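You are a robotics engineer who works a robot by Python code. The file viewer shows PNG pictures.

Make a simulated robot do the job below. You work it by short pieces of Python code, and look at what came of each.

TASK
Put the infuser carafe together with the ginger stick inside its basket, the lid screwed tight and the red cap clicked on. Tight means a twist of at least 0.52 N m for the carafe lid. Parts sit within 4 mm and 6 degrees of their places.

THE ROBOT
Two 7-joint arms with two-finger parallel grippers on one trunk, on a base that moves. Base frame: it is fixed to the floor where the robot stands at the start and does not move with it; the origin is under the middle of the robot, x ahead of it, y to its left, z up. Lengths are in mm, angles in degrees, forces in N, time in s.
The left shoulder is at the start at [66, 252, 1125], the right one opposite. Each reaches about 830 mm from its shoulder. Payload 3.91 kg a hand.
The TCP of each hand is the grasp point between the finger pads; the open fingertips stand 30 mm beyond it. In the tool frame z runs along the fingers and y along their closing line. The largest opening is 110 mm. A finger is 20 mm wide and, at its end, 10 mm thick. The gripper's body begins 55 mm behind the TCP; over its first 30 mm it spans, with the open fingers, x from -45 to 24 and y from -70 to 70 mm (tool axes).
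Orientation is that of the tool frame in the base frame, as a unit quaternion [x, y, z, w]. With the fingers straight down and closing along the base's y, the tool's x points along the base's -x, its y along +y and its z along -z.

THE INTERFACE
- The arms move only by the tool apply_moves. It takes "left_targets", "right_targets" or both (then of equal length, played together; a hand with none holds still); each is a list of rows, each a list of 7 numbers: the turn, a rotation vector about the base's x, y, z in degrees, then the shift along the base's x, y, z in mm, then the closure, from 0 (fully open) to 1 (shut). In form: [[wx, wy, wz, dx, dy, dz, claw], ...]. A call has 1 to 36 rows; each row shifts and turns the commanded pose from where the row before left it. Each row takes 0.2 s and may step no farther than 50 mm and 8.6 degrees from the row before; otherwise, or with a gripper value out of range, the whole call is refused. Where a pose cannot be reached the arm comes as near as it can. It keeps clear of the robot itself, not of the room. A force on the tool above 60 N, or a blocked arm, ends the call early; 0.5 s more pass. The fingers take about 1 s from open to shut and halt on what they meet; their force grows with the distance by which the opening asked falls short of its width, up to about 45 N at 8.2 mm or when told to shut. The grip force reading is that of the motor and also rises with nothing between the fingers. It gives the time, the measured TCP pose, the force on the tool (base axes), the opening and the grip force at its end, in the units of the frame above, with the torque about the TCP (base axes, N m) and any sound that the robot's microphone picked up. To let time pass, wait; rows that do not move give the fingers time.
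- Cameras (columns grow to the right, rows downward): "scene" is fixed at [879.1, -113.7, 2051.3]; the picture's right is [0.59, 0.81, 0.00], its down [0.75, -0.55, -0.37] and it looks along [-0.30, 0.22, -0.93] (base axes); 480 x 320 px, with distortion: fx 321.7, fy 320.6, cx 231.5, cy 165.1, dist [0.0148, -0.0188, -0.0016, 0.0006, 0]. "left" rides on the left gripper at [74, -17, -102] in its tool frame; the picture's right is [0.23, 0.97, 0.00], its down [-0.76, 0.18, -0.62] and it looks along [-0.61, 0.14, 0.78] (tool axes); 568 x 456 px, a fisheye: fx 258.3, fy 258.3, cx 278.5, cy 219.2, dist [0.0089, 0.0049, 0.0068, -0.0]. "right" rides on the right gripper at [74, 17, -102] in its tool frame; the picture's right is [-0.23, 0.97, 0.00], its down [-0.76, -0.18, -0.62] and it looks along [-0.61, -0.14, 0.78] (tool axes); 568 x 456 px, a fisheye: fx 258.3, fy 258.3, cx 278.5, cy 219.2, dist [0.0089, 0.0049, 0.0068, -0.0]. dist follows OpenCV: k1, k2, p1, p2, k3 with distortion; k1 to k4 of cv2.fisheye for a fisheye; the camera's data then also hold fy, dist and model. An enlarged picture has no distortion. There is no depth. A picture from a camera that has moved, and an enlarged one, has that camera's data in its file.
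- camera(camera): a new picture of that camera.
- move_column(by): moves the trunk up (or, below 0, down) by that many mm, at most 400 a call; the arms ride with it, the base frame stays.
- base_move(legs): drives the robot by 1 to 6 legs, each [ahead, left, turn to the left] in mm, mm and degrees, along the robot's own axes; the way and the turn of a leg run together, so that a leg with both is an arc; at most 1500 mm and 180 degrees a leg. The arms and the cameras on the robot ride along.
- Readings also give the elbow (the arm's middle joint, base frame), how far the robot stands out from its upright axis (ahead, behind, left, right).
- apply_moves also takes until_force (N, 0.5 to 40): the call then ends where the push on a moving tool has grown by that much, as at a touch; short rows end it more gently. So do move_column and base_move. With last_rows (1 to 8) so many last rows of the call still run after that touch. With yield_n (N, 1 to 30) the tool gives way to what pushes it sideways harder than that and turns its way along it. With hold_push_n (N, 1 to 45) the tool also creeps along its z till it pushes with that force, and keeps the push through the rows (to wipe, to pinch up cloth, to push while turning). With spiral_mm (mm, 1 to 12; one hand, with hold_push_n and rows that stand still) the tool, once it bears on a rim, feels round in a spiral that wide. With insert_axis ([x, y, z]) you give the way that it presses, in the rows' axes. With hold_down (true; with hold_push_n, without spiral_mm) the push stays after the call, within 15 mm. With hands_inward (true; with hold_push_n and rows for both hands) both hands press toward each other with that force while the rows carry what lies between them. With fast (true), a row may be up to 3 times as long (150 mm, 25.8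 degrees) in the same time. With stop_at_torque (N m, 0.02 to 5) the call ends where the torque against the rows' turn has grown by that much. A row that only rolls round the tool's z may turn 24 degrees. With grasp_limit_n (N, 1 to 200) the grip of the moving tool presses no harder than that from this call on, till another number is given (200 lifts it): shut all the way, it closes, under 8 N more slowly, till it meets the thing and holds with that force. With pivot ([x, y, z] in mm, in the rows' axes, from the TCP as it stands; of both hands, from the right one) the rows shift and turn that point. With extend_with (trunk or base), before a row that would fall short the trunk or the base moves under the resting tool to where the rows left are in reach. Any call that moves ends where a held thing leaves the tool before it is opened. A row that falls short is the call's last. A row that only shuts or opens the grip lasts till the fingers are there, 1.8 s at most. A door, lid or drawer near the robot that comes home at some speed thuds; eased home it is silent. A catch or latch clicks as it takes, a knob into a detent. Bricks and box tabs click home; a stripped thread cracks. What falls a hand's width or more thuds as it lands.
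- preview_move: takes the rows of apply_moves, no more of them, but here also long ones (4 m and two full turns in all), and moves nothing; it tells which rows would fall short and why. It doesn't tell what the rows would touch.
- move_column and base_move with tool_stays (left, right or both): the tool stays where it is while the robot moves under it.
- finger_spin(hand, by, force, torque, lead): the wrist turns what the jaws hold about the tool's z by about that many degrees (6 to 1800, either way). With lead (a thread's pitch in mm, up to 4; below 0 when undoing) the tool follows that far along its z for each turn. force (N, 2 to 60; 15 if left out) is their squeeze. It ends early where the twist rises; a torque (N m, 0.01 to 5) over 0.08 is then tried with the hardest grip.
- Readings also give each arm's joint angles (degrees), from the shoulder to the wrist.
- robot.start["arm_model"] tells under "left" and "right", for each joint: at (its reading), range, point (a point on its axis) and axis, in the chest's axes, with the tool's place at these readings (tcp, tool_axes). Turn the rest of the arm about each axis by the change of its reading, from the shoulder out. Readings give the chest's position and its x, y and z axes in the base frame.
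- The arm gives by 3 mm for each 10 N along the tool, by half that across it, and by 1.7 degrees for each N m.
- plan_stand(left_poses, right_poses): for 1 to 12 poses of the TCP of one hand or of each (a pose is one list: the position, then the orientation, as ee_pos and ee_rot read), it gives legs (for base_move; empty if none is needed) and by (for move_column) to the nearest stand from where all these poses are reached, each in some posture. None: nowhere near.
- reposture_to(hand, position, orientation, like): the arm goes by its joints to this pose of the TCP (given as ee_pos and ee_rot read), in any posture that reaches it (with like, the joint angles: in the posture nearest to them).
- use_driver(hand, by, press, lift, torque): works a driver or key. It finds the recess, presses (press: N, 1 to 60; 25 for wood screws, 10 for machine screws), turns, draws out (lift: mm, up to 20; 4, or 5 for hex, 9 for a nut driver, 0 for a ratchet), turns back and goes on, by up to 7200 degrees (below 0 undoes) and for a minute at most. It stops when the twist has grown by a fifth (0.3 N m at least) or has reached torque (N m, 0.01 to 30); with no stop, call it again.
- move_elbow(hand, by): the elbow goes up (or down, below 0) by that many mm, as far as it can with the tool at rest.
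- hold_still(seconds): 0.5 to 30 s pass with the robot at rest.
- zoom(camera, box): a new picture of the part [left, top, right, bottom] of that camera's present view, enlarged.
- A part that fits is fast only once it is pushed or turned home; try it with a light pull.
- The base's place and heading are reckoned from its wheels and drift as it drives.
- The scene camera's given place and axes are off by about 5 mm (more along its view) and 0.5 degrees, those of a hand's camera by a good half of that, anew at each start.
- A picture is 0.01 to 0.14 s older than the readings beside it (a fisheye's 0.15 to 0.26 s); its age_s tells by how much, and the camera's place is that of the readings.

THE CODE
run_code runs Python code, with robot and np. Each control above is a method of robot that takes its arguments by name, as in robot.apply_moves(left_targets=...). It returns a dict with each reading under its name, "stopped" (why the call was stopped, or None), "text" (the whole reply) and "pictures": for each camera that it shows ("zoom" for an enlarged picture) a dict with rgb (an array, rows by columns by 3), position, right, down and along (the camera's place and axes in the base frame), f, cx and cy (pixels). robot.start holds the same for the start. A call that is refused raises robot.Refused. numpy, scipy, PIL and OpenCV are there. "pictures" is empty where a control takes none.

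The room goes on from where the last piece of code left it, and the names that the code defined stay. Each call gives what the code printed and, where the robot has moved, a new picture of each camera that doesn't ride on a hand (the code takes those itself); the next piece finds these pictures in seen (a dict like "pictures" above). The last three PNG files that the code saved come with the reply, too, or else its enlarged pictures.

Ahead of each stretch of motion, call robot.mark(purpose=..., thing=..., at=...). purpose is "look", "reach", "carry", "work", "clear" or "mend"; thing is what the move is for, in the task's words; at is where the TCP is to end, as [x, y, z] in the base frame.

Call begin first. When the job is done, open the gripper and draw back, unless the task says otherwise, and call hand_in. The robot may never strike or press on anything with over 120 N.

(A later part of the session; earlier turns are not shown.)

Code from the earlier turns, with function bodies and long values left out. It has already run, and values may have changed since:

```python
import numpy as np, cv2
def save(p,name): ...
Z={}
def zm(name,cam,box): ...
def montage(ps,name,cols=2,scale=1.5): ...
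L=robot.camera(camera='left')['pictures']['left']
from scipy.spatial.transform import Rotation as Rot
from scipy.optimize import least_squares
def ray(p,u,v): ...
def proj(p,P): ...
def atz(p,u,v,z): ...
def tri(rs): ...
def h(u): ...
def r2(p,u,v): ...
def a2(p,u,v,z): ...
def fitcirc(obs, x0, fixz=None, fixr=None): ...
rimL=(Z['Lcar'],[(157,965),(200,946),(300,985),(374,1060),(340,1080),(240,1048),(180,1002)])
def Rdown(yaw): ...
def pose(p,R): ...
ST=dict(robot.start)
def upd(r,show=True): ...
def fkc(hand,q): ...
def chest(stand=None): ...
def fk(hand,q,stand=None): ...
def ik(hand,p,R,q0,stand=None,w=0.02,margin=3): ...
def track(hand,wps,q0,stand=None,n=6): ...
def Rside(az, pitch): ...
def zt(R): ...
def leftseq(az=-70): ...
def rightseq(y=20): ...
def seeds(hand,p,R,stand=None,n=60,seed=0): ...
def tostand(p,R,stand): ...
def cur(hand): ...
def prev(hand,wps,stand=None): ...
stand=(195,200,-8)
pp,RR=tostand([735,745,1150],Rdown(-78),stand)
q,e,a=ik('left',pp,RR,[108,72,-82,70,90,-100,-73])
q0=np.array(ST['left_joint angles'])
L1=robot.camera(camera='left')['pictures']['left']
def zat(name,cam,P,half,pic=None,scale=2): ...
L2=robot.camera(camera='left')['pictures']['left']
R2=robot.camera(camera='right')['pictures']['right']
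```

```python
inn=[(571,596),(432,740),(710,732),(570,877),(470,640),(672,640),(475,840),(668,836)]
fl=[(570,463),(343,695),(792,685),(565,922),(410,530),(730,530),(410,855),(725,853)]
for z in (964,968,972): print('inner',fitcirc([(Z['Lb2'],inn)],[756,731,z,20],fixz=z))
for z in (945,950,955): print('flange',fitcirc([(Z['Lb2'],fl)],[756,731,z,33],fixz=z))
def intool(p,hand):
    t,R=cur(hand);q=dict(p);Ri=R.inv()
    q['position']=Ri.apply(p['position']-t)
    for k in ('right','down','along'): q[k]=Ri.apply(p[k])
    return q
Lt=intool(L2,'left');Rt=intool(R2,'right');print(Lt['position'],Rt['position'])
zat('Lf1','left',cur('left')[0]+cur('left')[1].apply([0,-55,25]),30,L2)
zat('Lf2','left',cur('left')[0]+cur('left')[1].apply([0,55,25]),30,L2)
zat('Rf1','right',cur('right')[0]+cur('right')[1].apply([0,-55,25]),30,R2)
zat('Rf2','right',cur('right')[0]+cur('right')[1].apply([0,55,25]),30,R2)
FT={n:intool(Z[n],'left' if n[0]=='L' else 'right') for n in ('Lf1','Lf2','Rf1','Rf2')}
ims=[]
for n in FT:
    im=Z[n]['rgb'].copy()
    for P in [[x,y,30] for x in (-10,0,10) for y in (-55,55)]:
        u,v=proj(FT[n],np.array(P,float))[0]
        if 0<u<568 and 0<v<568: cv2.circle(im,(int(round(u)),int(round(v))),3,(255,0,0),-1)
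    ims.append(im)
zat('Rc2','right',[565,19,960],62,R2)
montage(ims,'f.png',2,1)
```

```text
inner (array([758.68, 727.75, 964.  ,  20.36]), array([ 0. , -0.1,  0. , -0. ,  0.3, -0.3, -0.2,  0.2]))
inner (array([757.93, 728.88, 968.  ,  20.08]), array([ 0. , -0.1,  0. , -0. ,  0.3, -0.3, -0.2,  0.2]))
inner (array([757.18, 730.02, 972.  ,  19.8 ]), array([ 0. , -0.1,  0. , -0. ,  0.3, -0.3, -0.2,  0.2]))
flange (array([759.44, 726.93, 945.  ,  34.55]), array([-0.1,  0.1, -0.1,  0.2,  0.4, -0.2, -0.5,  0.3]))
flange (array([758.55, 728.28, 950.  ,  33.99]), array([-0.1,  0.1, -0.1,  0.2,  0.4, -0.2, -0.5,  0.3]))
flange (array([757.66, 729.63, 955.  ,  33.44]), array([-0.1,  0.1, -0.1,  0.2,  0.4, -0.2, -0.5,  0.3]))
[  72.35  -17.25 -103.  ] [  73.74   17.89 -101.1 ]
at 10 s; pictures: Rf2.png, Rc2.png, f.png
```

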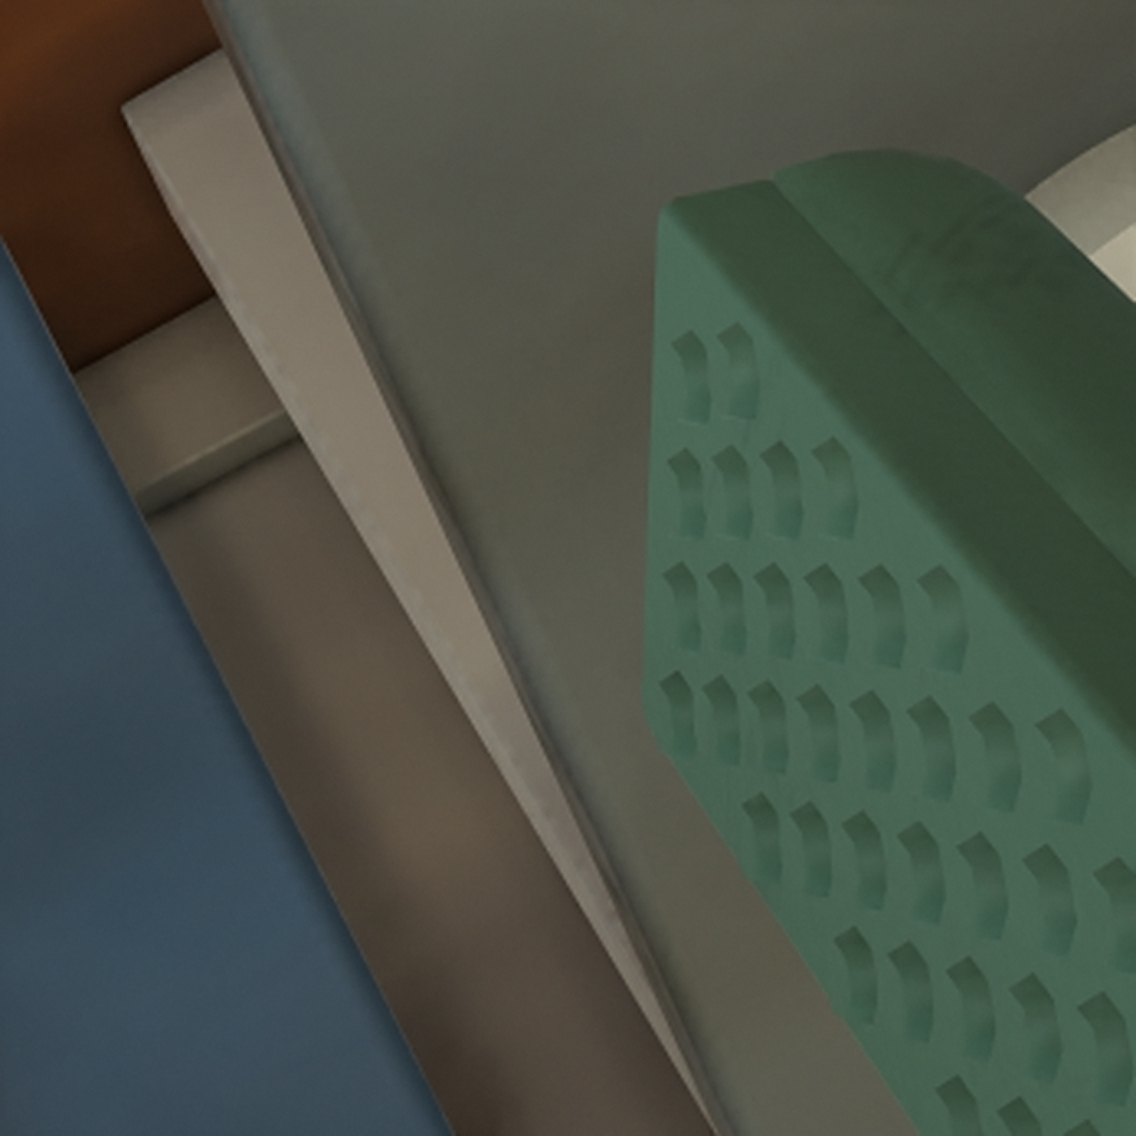

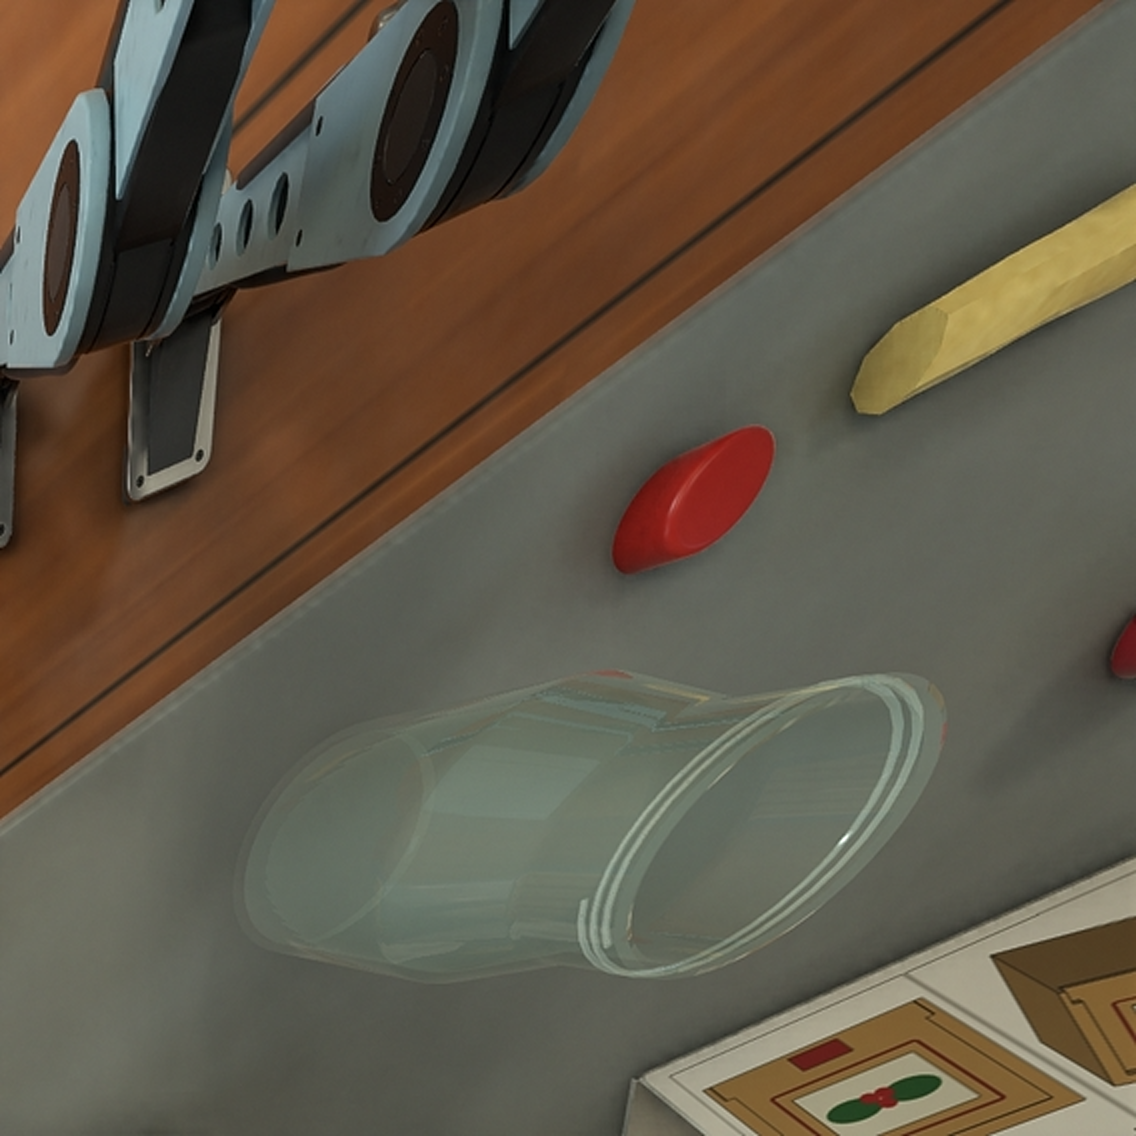

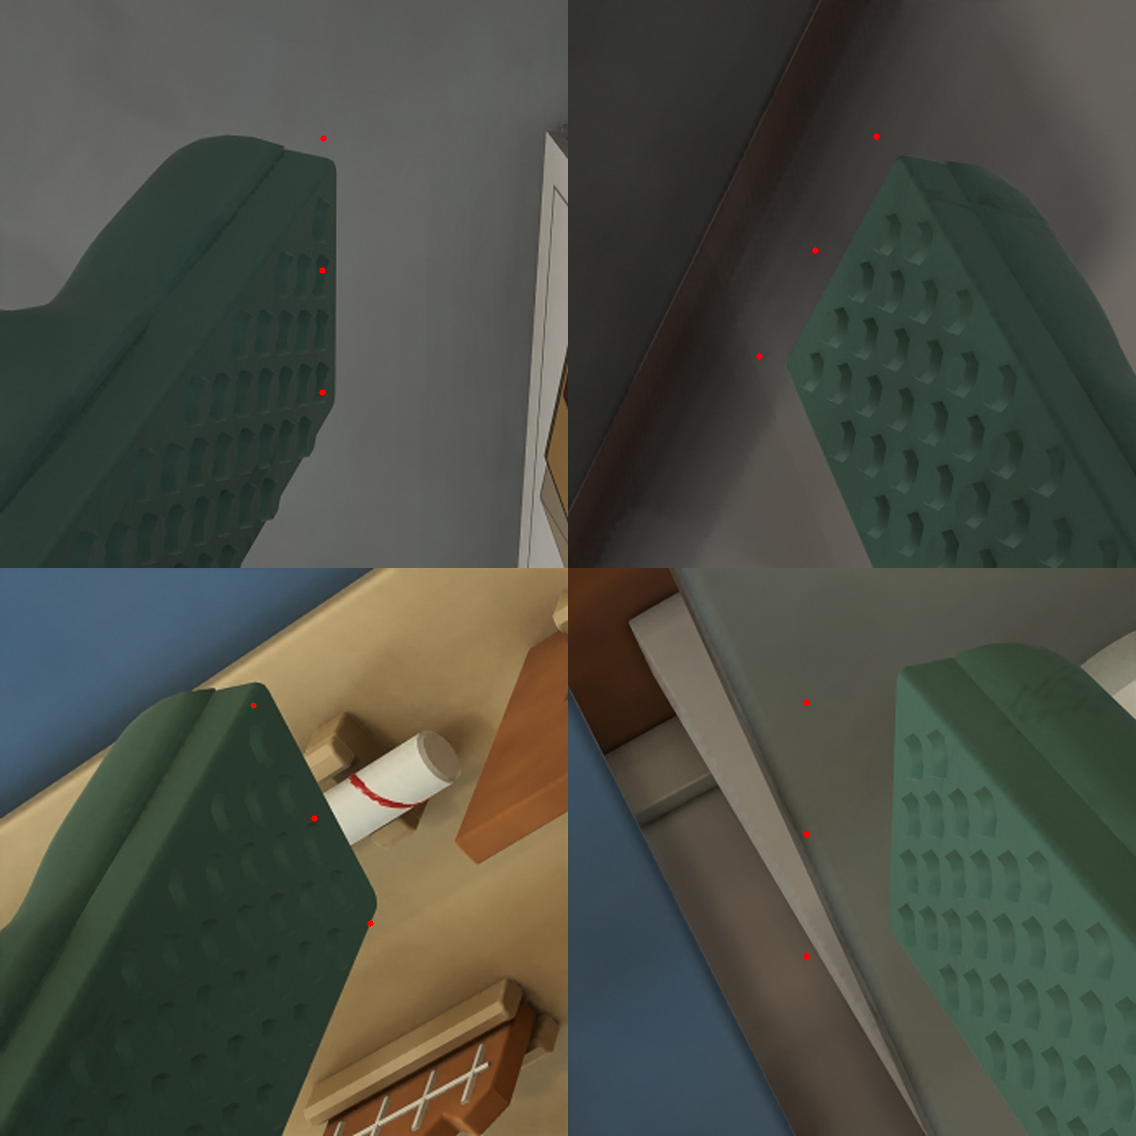

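```python
NOM={'left':np.array([74,-17,-102.]),'right':np.array([74,17,-102.])}
obsF={'left':[('Lf1',336,159,1,-55),('Lf1',336,403,-1,-55),('Lf2',333,154,1,55),('Lf2',217,361,-1,55)],
      'right':[('Rf1',262,113,1,-55),('Rf1',379,337,-1,-55),('Rf2',329,99,1,55),('Rf2',322,359,-1,55)]}
CAL={}
for hd in obsF:
    def res(x):
        out=[]
        for n,u,v,s,y in obsF[hd]:
            q=dict(FT[n]);q['position']=NOM[hd]+x[:3]
            out+=list(proj(q,np.array([s*x[3],y,30.]))[0]-[u,v])
        return out
    s=least_squares(res,[0,0,0,10]);print(hd,s.x,s.fun);CAL[hd]=s.x[:3]
MOUNT={'left':np.c_[Lt['right'],Lt['down'],Lt['along']],'right':np.c_[Rt['right'],Rt['down'],Rt['along']]}
with np.printoptions(precision=4): print(MOUNT)
def toolR(p,hd): return Rot.from_matrix(np.c_[p['right'],p['down'],p['along']]@MOUNT[hd].T)
def cal(p,hd):
    q=dict(p);q['position']=p['position']+toolR(p,hd).apply(CAL[hd]);return q
def toolP(p,hd): return p['position']-toolR(p,hd).apply(NOM[hd])
print(toolP(L2,'left'),toolP(R2,'right'))
for z in (964,968,972): print('inner',fitcirc([(cal(Z['Lb2'],'left'),inn)],[756,731,z,20],fixz=z)[0])
print('two views inner',fitcirc([(cal(Z['Lb2'],'left'),inn),(cal(Z['Lb1'],'left'),[(584,899),(600,871),(635,859),(652,873),(635,900),(600,912)])],[756,731,968,20]))
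print('two views flange',fitcirc([(cal(Z['Lb2'],'left'),fl),(cal(Z['Lb1'],'left'),[(544,893),(575,848),(628,829),(659,852),(570,918)])],[756,731,950,33]))
print('sign corner',tri([r2(cal(L2,'left'),430,286),r2(cal(L1,'left'),762,319),r2(cal(L,'left'),718,460)]))
print('sign back corner',tri([r2(cal(Z['Lb2'],'left'),823,1023),r2(cal(Z['Lb1'],'left'),500,932)]))
print('crate corner',tri([r2(cal(L2,'left'),340,133),r2(cal(L1,'left'),872,194),r2(cal(L,'left'),888,502)]))
print('cap',tri([r2(cal(Z['Lg'],'left'),352,643),r2(cal(Z['Rc2'],'right'),720,492),r2(cal(Z['Rcar'],'right'),876,793)]))
```

```text
left [-1.78 -1.7   0.64  9.52] [ 1.74 -2.63 -0.47 -3.96 -1.55  2.25  0.2   4.65]
right [-4.44 -3.34  6.09  9.66] [-0.1   3.69  1.35  1.98 -0.56 -3.09 -0.58 -2.33]
{'left': array([[ 0.2287, -0.7614, -0.6065],
       [ 0.9735,  0.1809,  0.14  ],
       [ 0.0031, -0.6225,  0.7826]]), 'right': array([[-0.227 , -0.7611, -0.6076],
       [ 0.9739, -0.1784, -0.1403],
       [-0.0016, -0.6235,  0.7819]])}
[ 736.19  741.13 1152.71] [ 528.59 -274.86 1164.5 ]
inner [757.26 725.84 964.    20.32]
inner [756.51 726.98 968.    20.04]
inner [755.76 728.11 972.    19.76]
two views inner (array([755.97, 728.11, 968.01,  20.07]), array([-1.3, -0.1, -0.1,  1.2, -0.6, -1.2,  0.7,  1.1, -1.7,  2.1,  1. ,
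        0.4,  0.6, -2.1]))
two views flange (array([756.26, 728.01, 951.67,  33.97]), array([-1.7, -0.2, -0.4,  1.3, -0.8, -1.4,  0.2,  0.9, -0.6,  1.9,  1. ,
        1.9, -1.9]))
sign corner (array([671.37, 619.28, 846.32]), [1.2, 1.6, 0.5])
sign back corner (array([860.01, 659.96, 842.33]), [1.1, 1.1])
crate corner (array([598.27, 744.79, 960.49]), [1.8, 1.5, 0.8])
cap (array([494.1 , 129.03, 860.54]), [0.3, 1.0, 1.0])
at 10 s; pictures: none, as the robot has not moved
```

```python
GR={'left':0.0,'right':0.0}
def claw(w): return float(np.clip(1-w/110,0,1))
def mkrows(hand,wps,step=35,ang=7.5,blend=0.35,start=None,n=None):
    """wps: list of (pos,R,claw). Smooth, eased path; corners rounded."""
    p0,R0=start or cur(hand)
    P=[p0]+[np.array(w[0],float) for w in wps];Rs=[R0]+[w[1] for w in wps];G=[GR[hand]]+[w[2] for w in wps]
    Q=[]
    for R in Rs:
        q=R.as_quat()
        if Q and q@Q[-1]<0:q=-q
        Q.append(q)
    X=np.c_[np.array(P),np.array(Q),G]
    Ls=np.array([max(np.linalg.norm(P[i+1]-P[i])/step,np.degrees((Rs[i+1]*Rs[i].inv()).magnitude())/ang,0.05) for i in range(len(wps))])
    pts=[X[0]]
    for i in range(1,len(X)-1):
        b=blend*min(Ls[i-1],Ls[i]);A=X[i]+(X[i-1]-X[i])*b/Ls[i-1];B=X[i]+(X[i+1]-X[i])*b/Ls[i]
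        last=pts[-1];pts+=[last+(A-last)*t for t in np.linspace(0,1,21)[1:]]
        pts+=[(1-t)**2*A+2*t*(1-t)*X[i]+t*t*B for t in np.linspace(0,1,21)[1:]]
    last=pts[-1];pts+=[last+(X[-1]-last)*t for t in np.linspace(0,1,21)[1:]];pts=np.array(pts)
    RR=Rot.from_quat(pts[:,3:7])
    d=np.maximum(np.maximum(np.linalg.norm(np.diff(pts[:,:3],axis=0),axis=1)/step,np.degrees((RR[1:]*RR[:-1].inv()).magnitude())/ang),1e-4)
    s=np.r_[0,np.cumsum(d)]
    N=n or int(np.ceil(s[-1]+1.4))
    w=np.ones(N)
    if N>=5: w[[0,-1]]=0.45;w[[1,-2]]=0.85
    elif N>=3: w[[0,-1]]=0.6
    ss=np.cumsum(w)/w.sum()*s[-1]
    rows=[];pp,Rp=p0,R0
    for t in ss:
        x=np.array([np.interp(t,s,pts[:,k]) for k in range(8)]);R=Rot.from_quat(x[3:7])
        rows.append([float(v) for v in list(np.degrees((R*Rp.inv()).as_rotvec()))+list(x[:3]-pp)+[np.clip(x[7],0,1)]]);pp,Rp=x[:3],R
    return rows
def brief(r,hands=('left','right')):
    for line in r['text'].split('\n'):
        k=line.split(':')[0]
        if k in('trunk travel left (down, up)','stands out','chest axes','robot x, y, heading'):continue
        if (k.startswith('left_') and 'left' not in hands) or (k.startswith('right_') and 'right' not in hands):continue
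        print(line)
def run(hand,rows,**kw):
    r=robot.apply_moves(**{hand+'_targets':rows},**kw);upd(r,False);GR[hand]=rows[-1][6];brief(r,(hand,));return r
def pv(hand,rows): 
    t=robot.preview_move(**{hand+'_targets':rows})['text'];print('preview:',t);return t
def look(hand,name=None):
    p=robot.camera(camera=hand)['pictures'][hand]
    print('tool by camera',toolP(p,hand))
    if name: montage([p],name,1,2)
    return cal(p,hand)
def zc(name,hand,P,half,pic):
    Z[name]=cal(zat(name,hand,P,half,pic),hand);return Z[name]
rows=mkrows('left',[([756.5,728,1050],Rdown(-78),claw(80)),([756.5,727,985],Rdown(-78),claw(80))],step=30)
t=pv('left',rows)
if 'short' not in t:
    robot.mark(purpose='reach',thing='infuser basket',at=[756.5,727,985])
    run('left',rows)
    L3=look('left','l.png'); zc('Lb3','left',[756.5,727,960],75,L3)
```

```text
preview: every row is in reach
time_s: 12.3
left_ee_pos: [758.9, 728.2, 983.0]
left_ee_rot: [0.628, 0.778, -0.001, 0.0]
left_force: [-0.4, -0.6, -0.8]
left_torque: [0.02, 0.06, 0.0]
left_grip_width: 80.9
left_finger_force: 0.0
left_joint angles: [88.8, 66.4, -79.4, 61.5, 86.3, -85.1, -74.8]
left_elbow: [453.8, 716.4, 1201.6]
left joints allow a turn about the tool's z of: [90.0, -240.0]
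chest position: [199.7, 200.7, 1240.7]
tool by camera [757.9  727.01 983.79]
at 12 s; pictures: scene, l.png, Lb3.png
```

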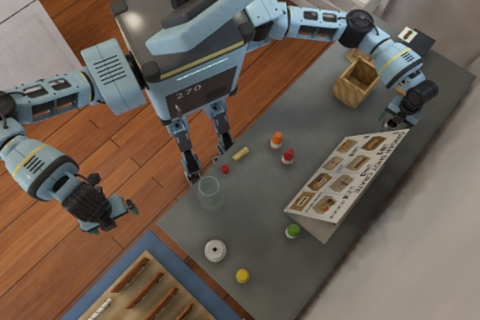

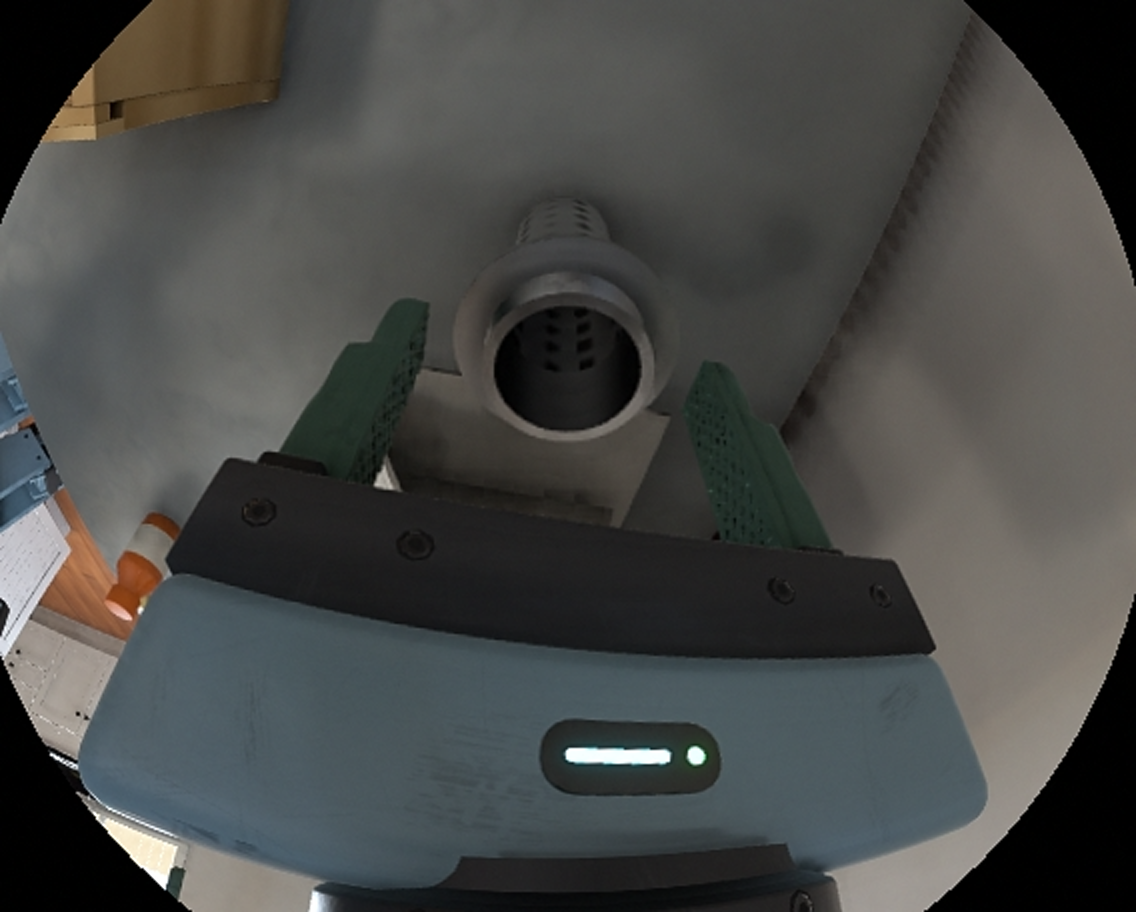

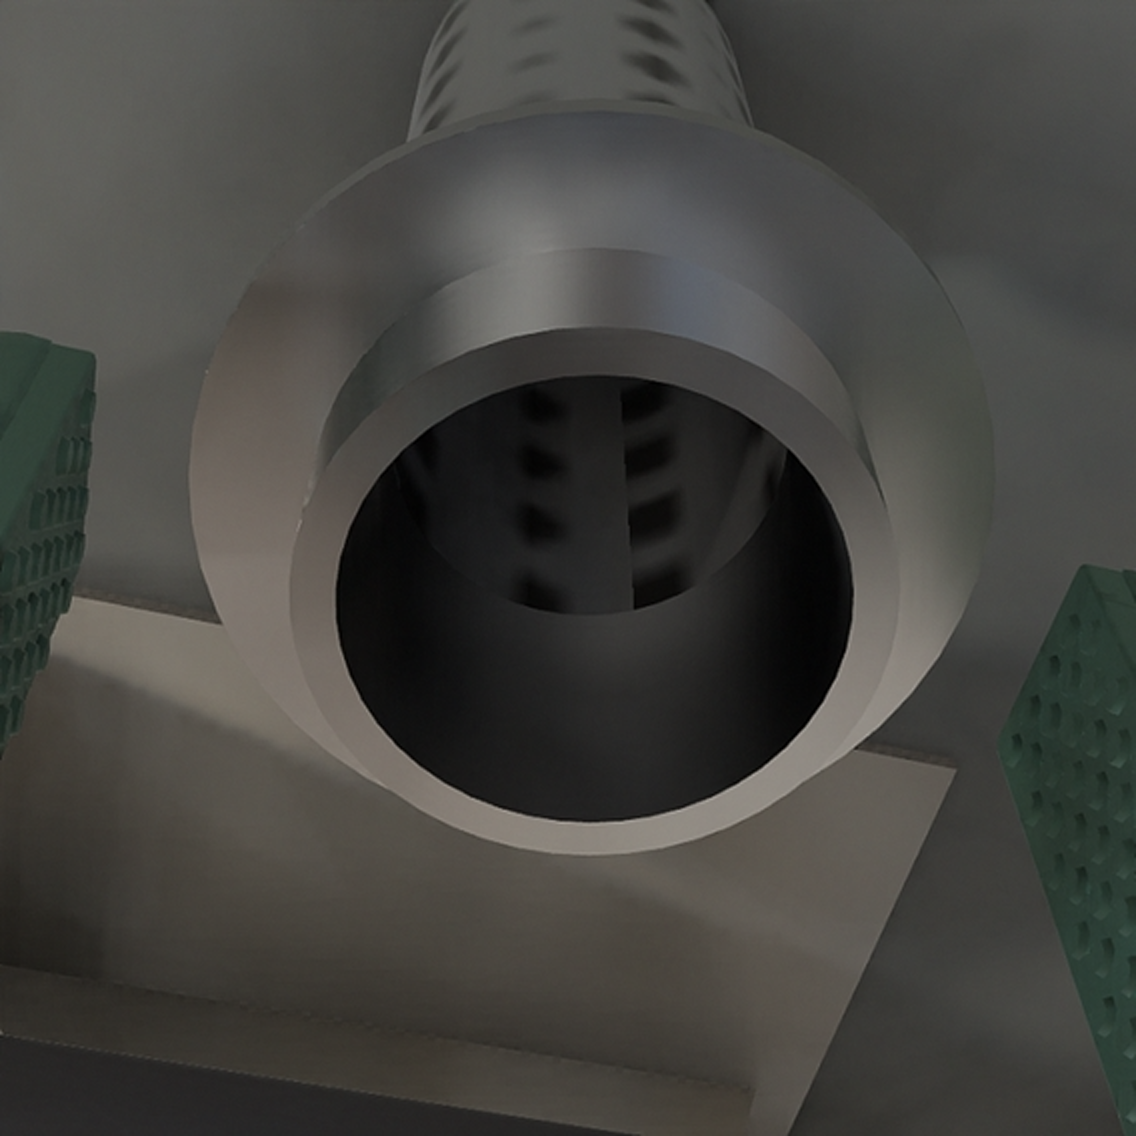

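```python
inn3=[(596,375),(336,600),(853,595),(592,822),(400,453),(790,453),(410,762),(780,757)]
fl3=[(596,110),(190,470),(995,470),(300,228),(900,236),(260,680),(930,675)]
out3=[(596,327),(290,595),(899,595),(592,855)]
c2=cal(Z['Lb2'],'left')
print('inner',fitcirc([(c2,inn),(Z['Lb3'],inn3)],[756,731,968,20]))
print('flange',fitcirc([(c2,fl),(Z['Lb3'],fl3)],[756,731,950,33]))
print('outer',fitcirc([(Z['Lb3'],out3)],[756,731,968,23],fixz=968))
print('inner',fitcirc([(Z['Lb3'],inn3)],[756,731,968,20],fixr=20))
print('flange',fitcirc([(Z['Lb3'],fl3)],[756,731,950,20],fixr=33.8))
```

```text
inner (array([758.95, 725.02, 959.4 ,  20.91]), array([-0.3,  0.6, -1.2, -0.2,  0.6, -1.3,  0.3, -0.7,  0.4, -0.8,  1.1,
       -0. , -0.3,  0.9, -0.3,  1.1]))
flange (array([758.85, 725.61, 944.69,  34.85]), array([-0.7,  0.7, -1.4,  0.1,  0.5, -1.4,  0.1, -0.6,  0.6, -0.4,  1. ,
       -0. ,  1. , -0.7,  1.2]))
outer (array([757.3 , 730.27, 968.  ,  23.12]), array([ 0., -0., -0.,  0.]))
inner (array([757.81, 729.23, 966.29,  20.  ]), array([ 0.1, -0.1, -0. , -0.2,  0. , -0.1,  0.2,  0.2]))
flange (array([758.16, 728.83, 950.15,  33.8 ]), array([ 0.1,  0.1, -0.2,  0. , -0.1, -0.1,  0.2]))
at 12 s; pictures: none, as the robot has not moved
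```

```python
rimR2=(cal(Z['Rc2'],'right'),[(946,725),(900,673),(760,718),(640,865),(613,935),(660,976),(780,938),(900,820)])
print(fitcirc([(cal(rimL[0],'left'),rimL[1]),rimR2],[565,19,1030,34]))
robot.mark(purpose='reach',thing='infuser basket',at=[758,728,983])
r=run('left',[[0,0,0,0,0,-1,1.0]],grasp_limit_n=25)
print(ST['left_grip_width'])
rows=mkrows('left',[([757,729,1060],Rdown(-78),1),([690,665,1155],Rdown(-78),1),([610,330,1200],Rdown(-78),1),([565,18,1195],Rdown(-78),1)],step=42,blend=0.5)
t=pv('left',rows);print(len(rows))
```

```text
(array([ 564.29,   12.38, 1028.19,   34.01]), array([-0.3, -1.8, -1.4,  1.8,  0.6,  0.9, -0.3,  0.1,  0.3,  3.6, -1. ,
        0.1, -1.5,  0.1, -1.2]))
time_s: 13.5
left_ee_pos: [759.9, 728.8, 982.1]
left_ee_rot: [0.628, 0.778, -0.001, 0.0]
left_force: [0.1, -1.2, 0.0]
left_torque: [-0.01, -0.03, 0.02]
left_grip_width: 64.4
left_finger_force: 21.2
left_joint angles: [88.6, 66.4, -79.4, 61.5, 86.3, -84.9, -74.7]
left_elbow: [453.8, 716.4, 1201.6]
left joints allow a turn about the tool's z of: [90.0, -240.0]
chest position: [199.6, 200.7, 1240.7]
64.4
preview: every row is in reach
22
at 13 s; pictures: scene
```

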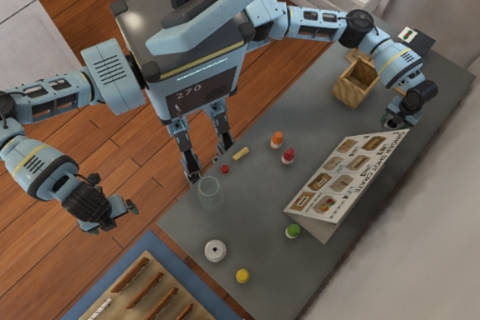

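```python
L4=look('left','l.png'); zc('Lb4','left',[758,728,958],75,L4)
zat('Sb4','scene',[757,731,970],30,seen['scene'])
```

```text
tool by camera [758.11 728.29 982.97]
at 13 s; pictures: l.png, Lb4.png, Sb4.png
```

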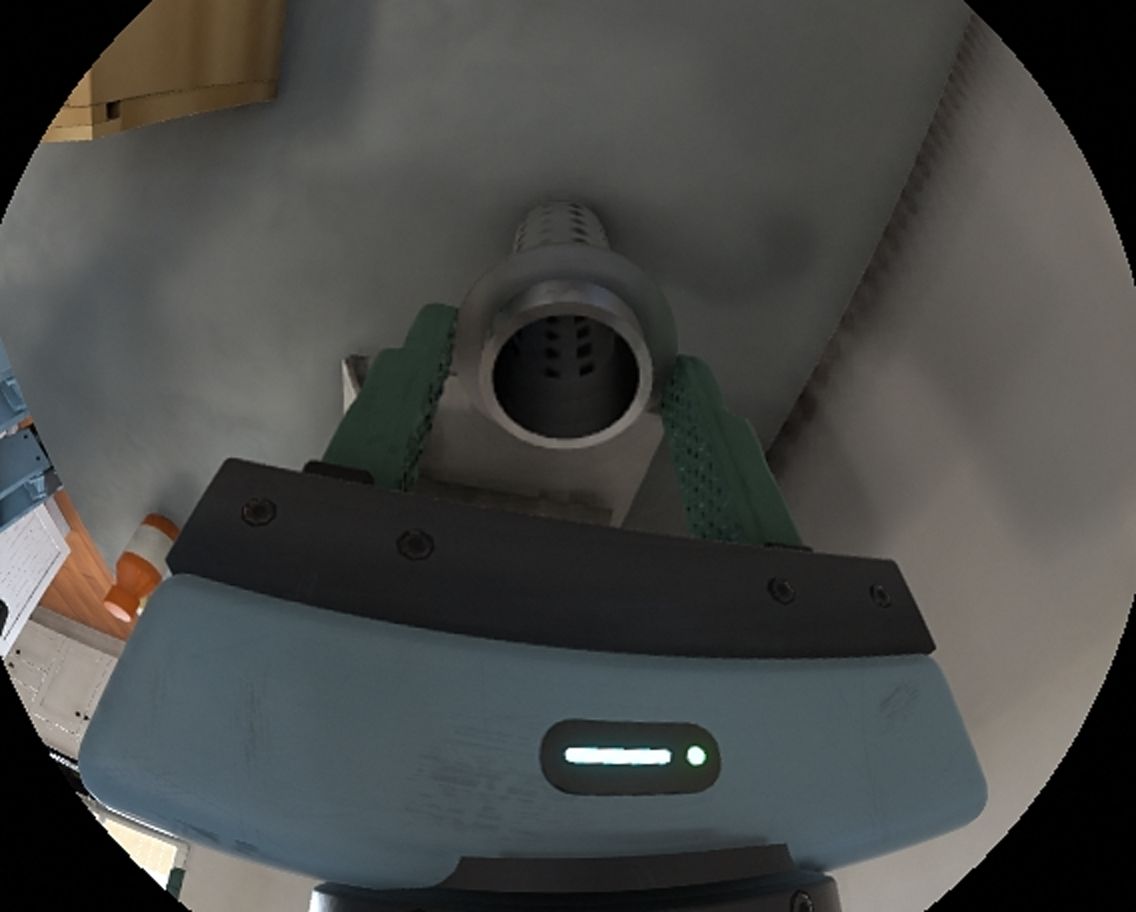

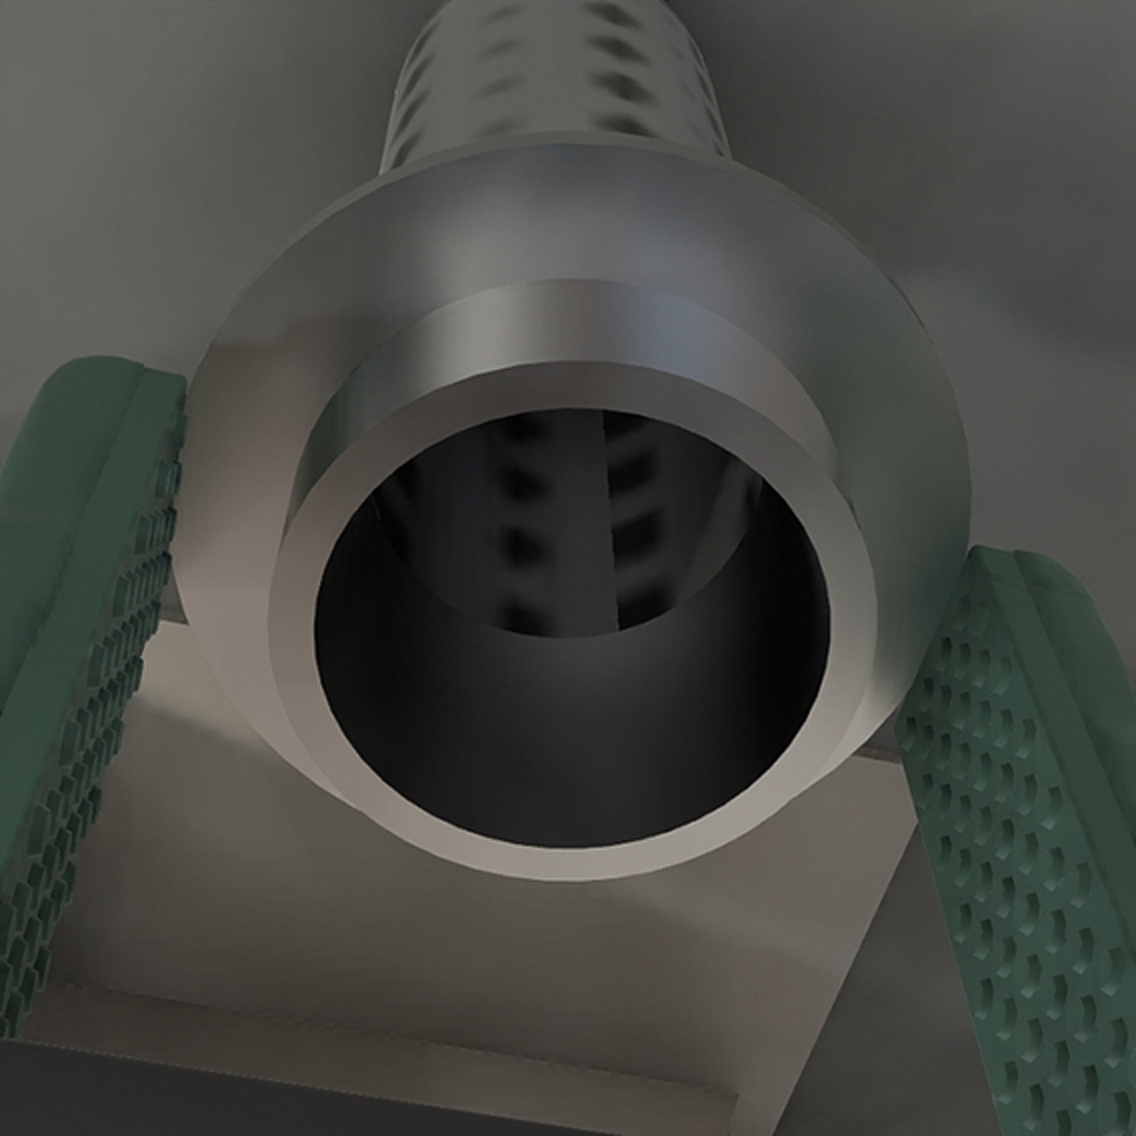

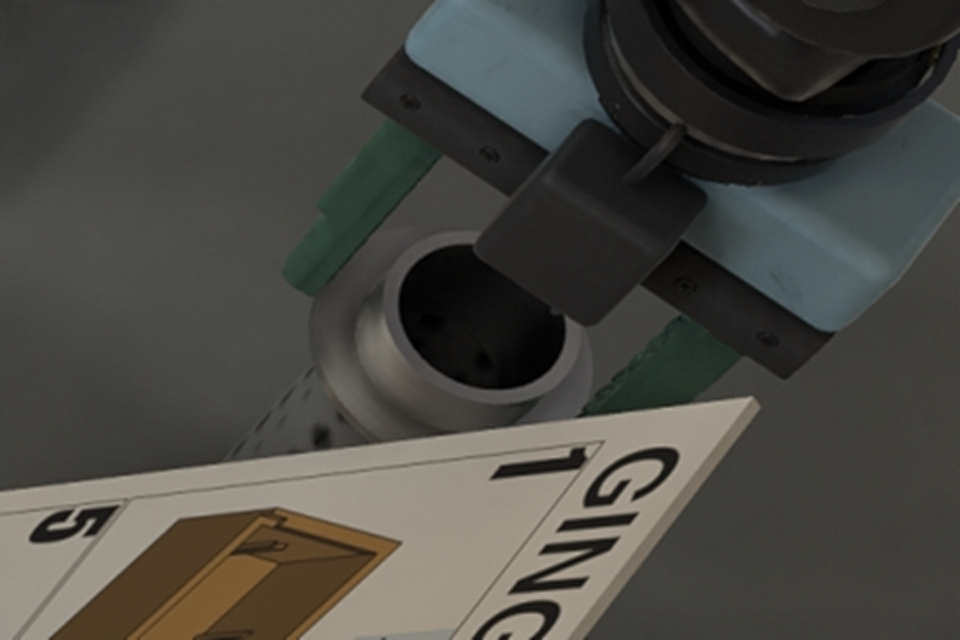

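```python
robot.mark(purpose='mend',thing='infuser basket',at=[758.5,728.5,986.5])
r=run('left',[[0,0,0,0,0,0,claw(72)],[0,0,0,0,0.5,4,claw(72)],[0,0,0,0,0,0,claw(72)],[0,0,0,0,0,0,1.0]],grasp_limit_n=25)
L4=look('left','l.png'); zc('Lb4','left',[758,728,958],75,L4);
```

```text
time_s: 15.9
left_ee_pos: [759.7, 729.3, 985.7]
left_ee_rot: [0.628, 0.778, 0.0, 0.001]
left_force: [-0.2, 0.5, -0.3]
left_mean force: [0.04, -0.07, -0.09]
left_torque: [-0.01, -0.03, 0.02]
left_grip_width: 44.9
left_finger_force: 22.3
left_joint angles: [89.0, 66.6, -79.1, 61.8, 86.2, -85.5, -74.6]
left_elbow: [453.0, 714.1, 1204.2]
left joints allow a turn about the tool's z of: [90.0, -240.0]
chest position: [199.6, 200.7, 1240.7]
tool by camera [756.91 729.54 987.83]
at 16 s; pictures: scene, l.png, Lb4.png
```

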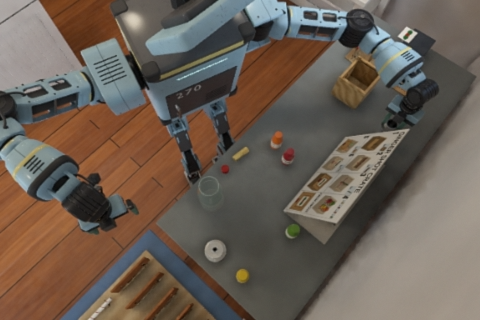

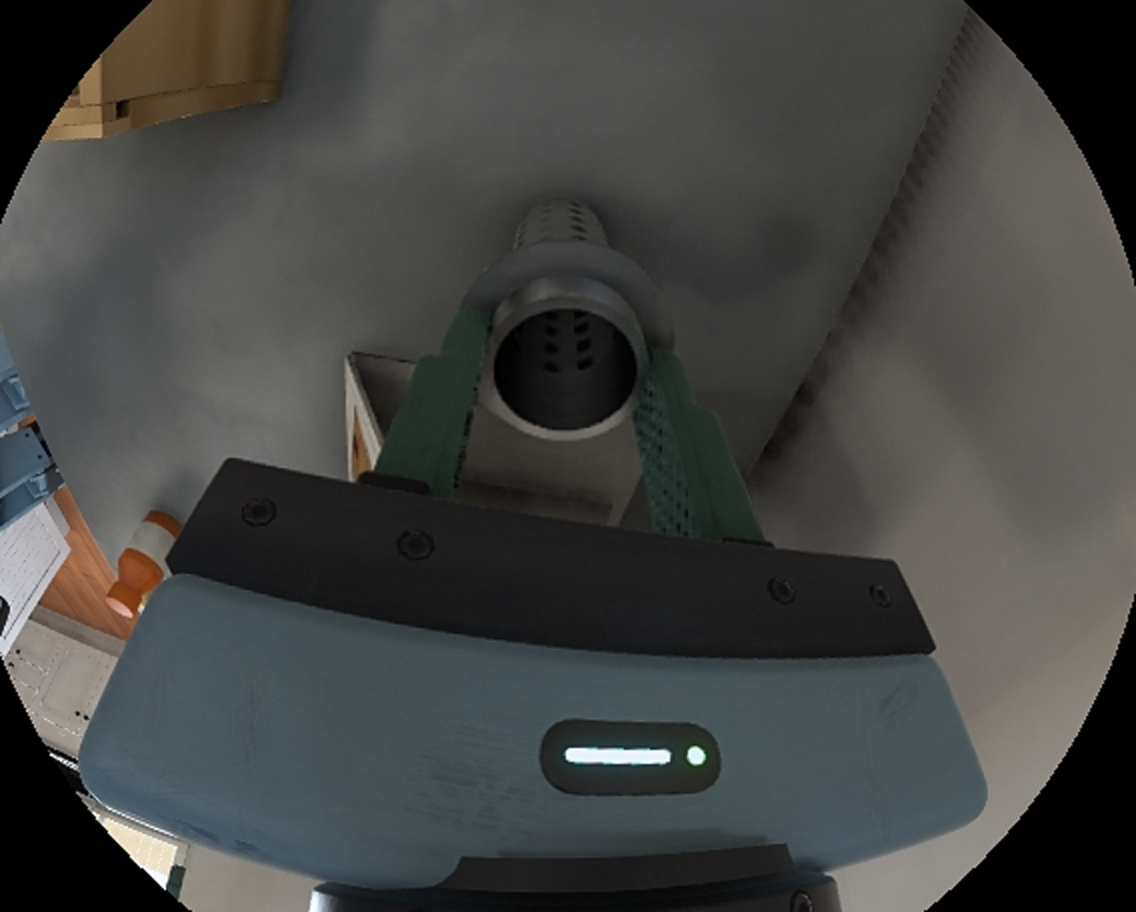

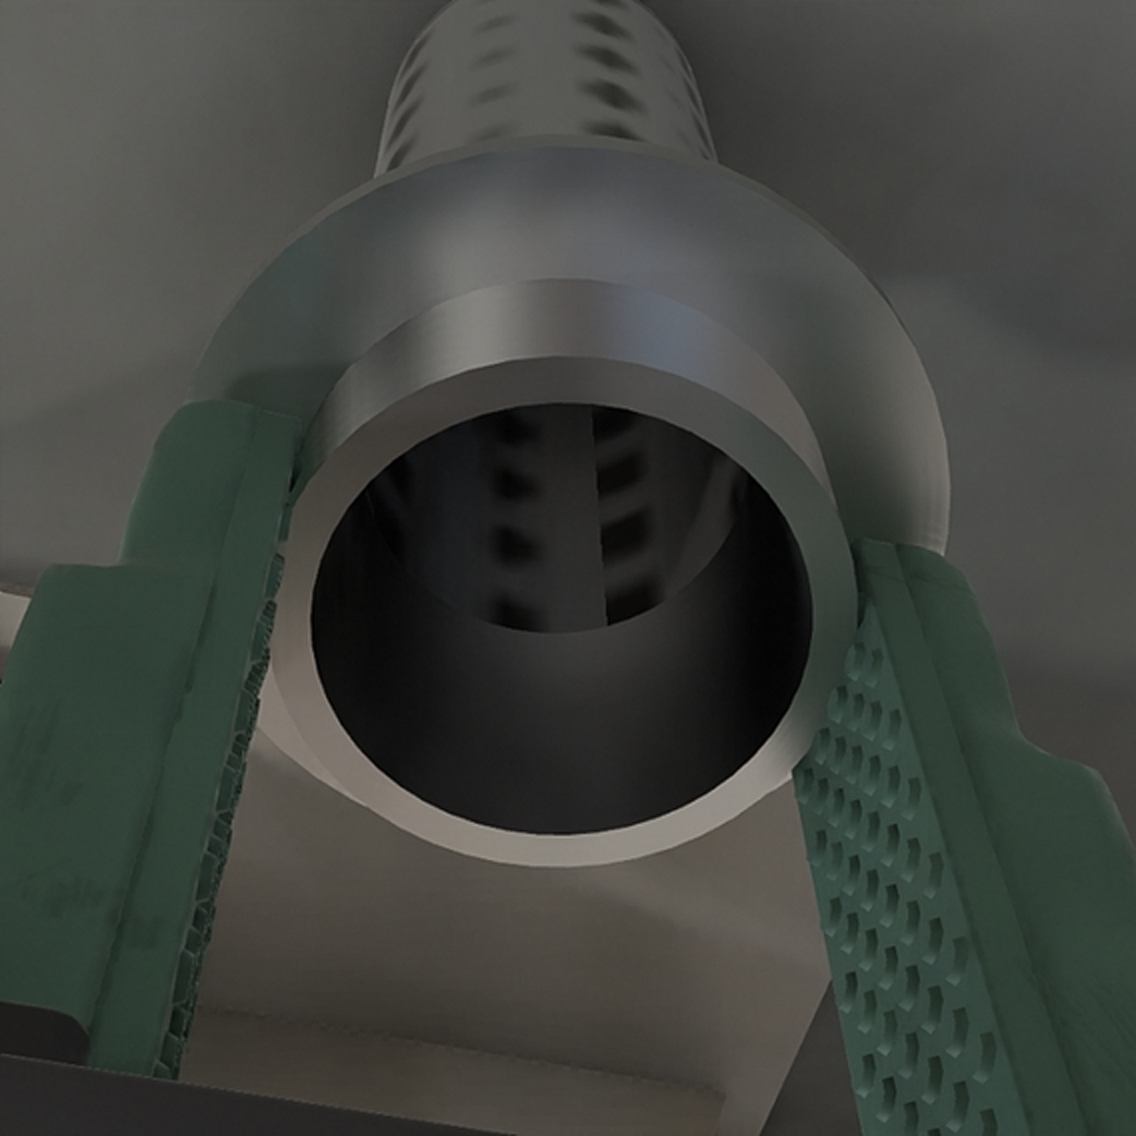

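```python
rows=mkrows('left',[([757,730,1060],Rdown(-78),1),([690,665,1155],Rdown(-78),1),([610,330,1200],Rdown(-78),1),([564.5,14,1195],Rdown(-78),1)],step=42,blend=0.5)
robot.mark(purpose='carry',thing='infuser basket',at=[564.5,14,1066])
run('left',rows)
L5=look('left','l.png'); zc('Lc5','left',[564.5,14,1040],50,L5)
R5=look('right'); zc('Rc5','right',[564.5,14,1020],40,R5);
```

```text
time_s: 17.6
left_ee_pos: [717.8, 692.8, 1113.8]
left_ee_rot: [0.631, 0.776, 0.0, -0.001]
left_force: [-0.2, 0.6, 0.4]
left_torque: [0.01, -0.02, -0.01]
left_grip_width: 19.7
left_finger_force: 0.1
left_joint angles: [98.8, 73.5, -72.5, 80.1, 86.4, -103.0, -63.9]
left_elbow: [419.6, 736.6, 1235.5]
left joints allow a turn about the tool's z of: [100.0, -230.0]
chest position: [199.4, 200.6, 1240.7]
stopped in row 5 (left hand): the held thing left the tool; the commanded pose is now the measured one
tool by camera [ 717.73  692.06 1113.37]
tool by camera [ 528.36 -272.89 1165.27]
at 18 s; pictures: scene, l.png, Lc5.png, Rc5.png
```

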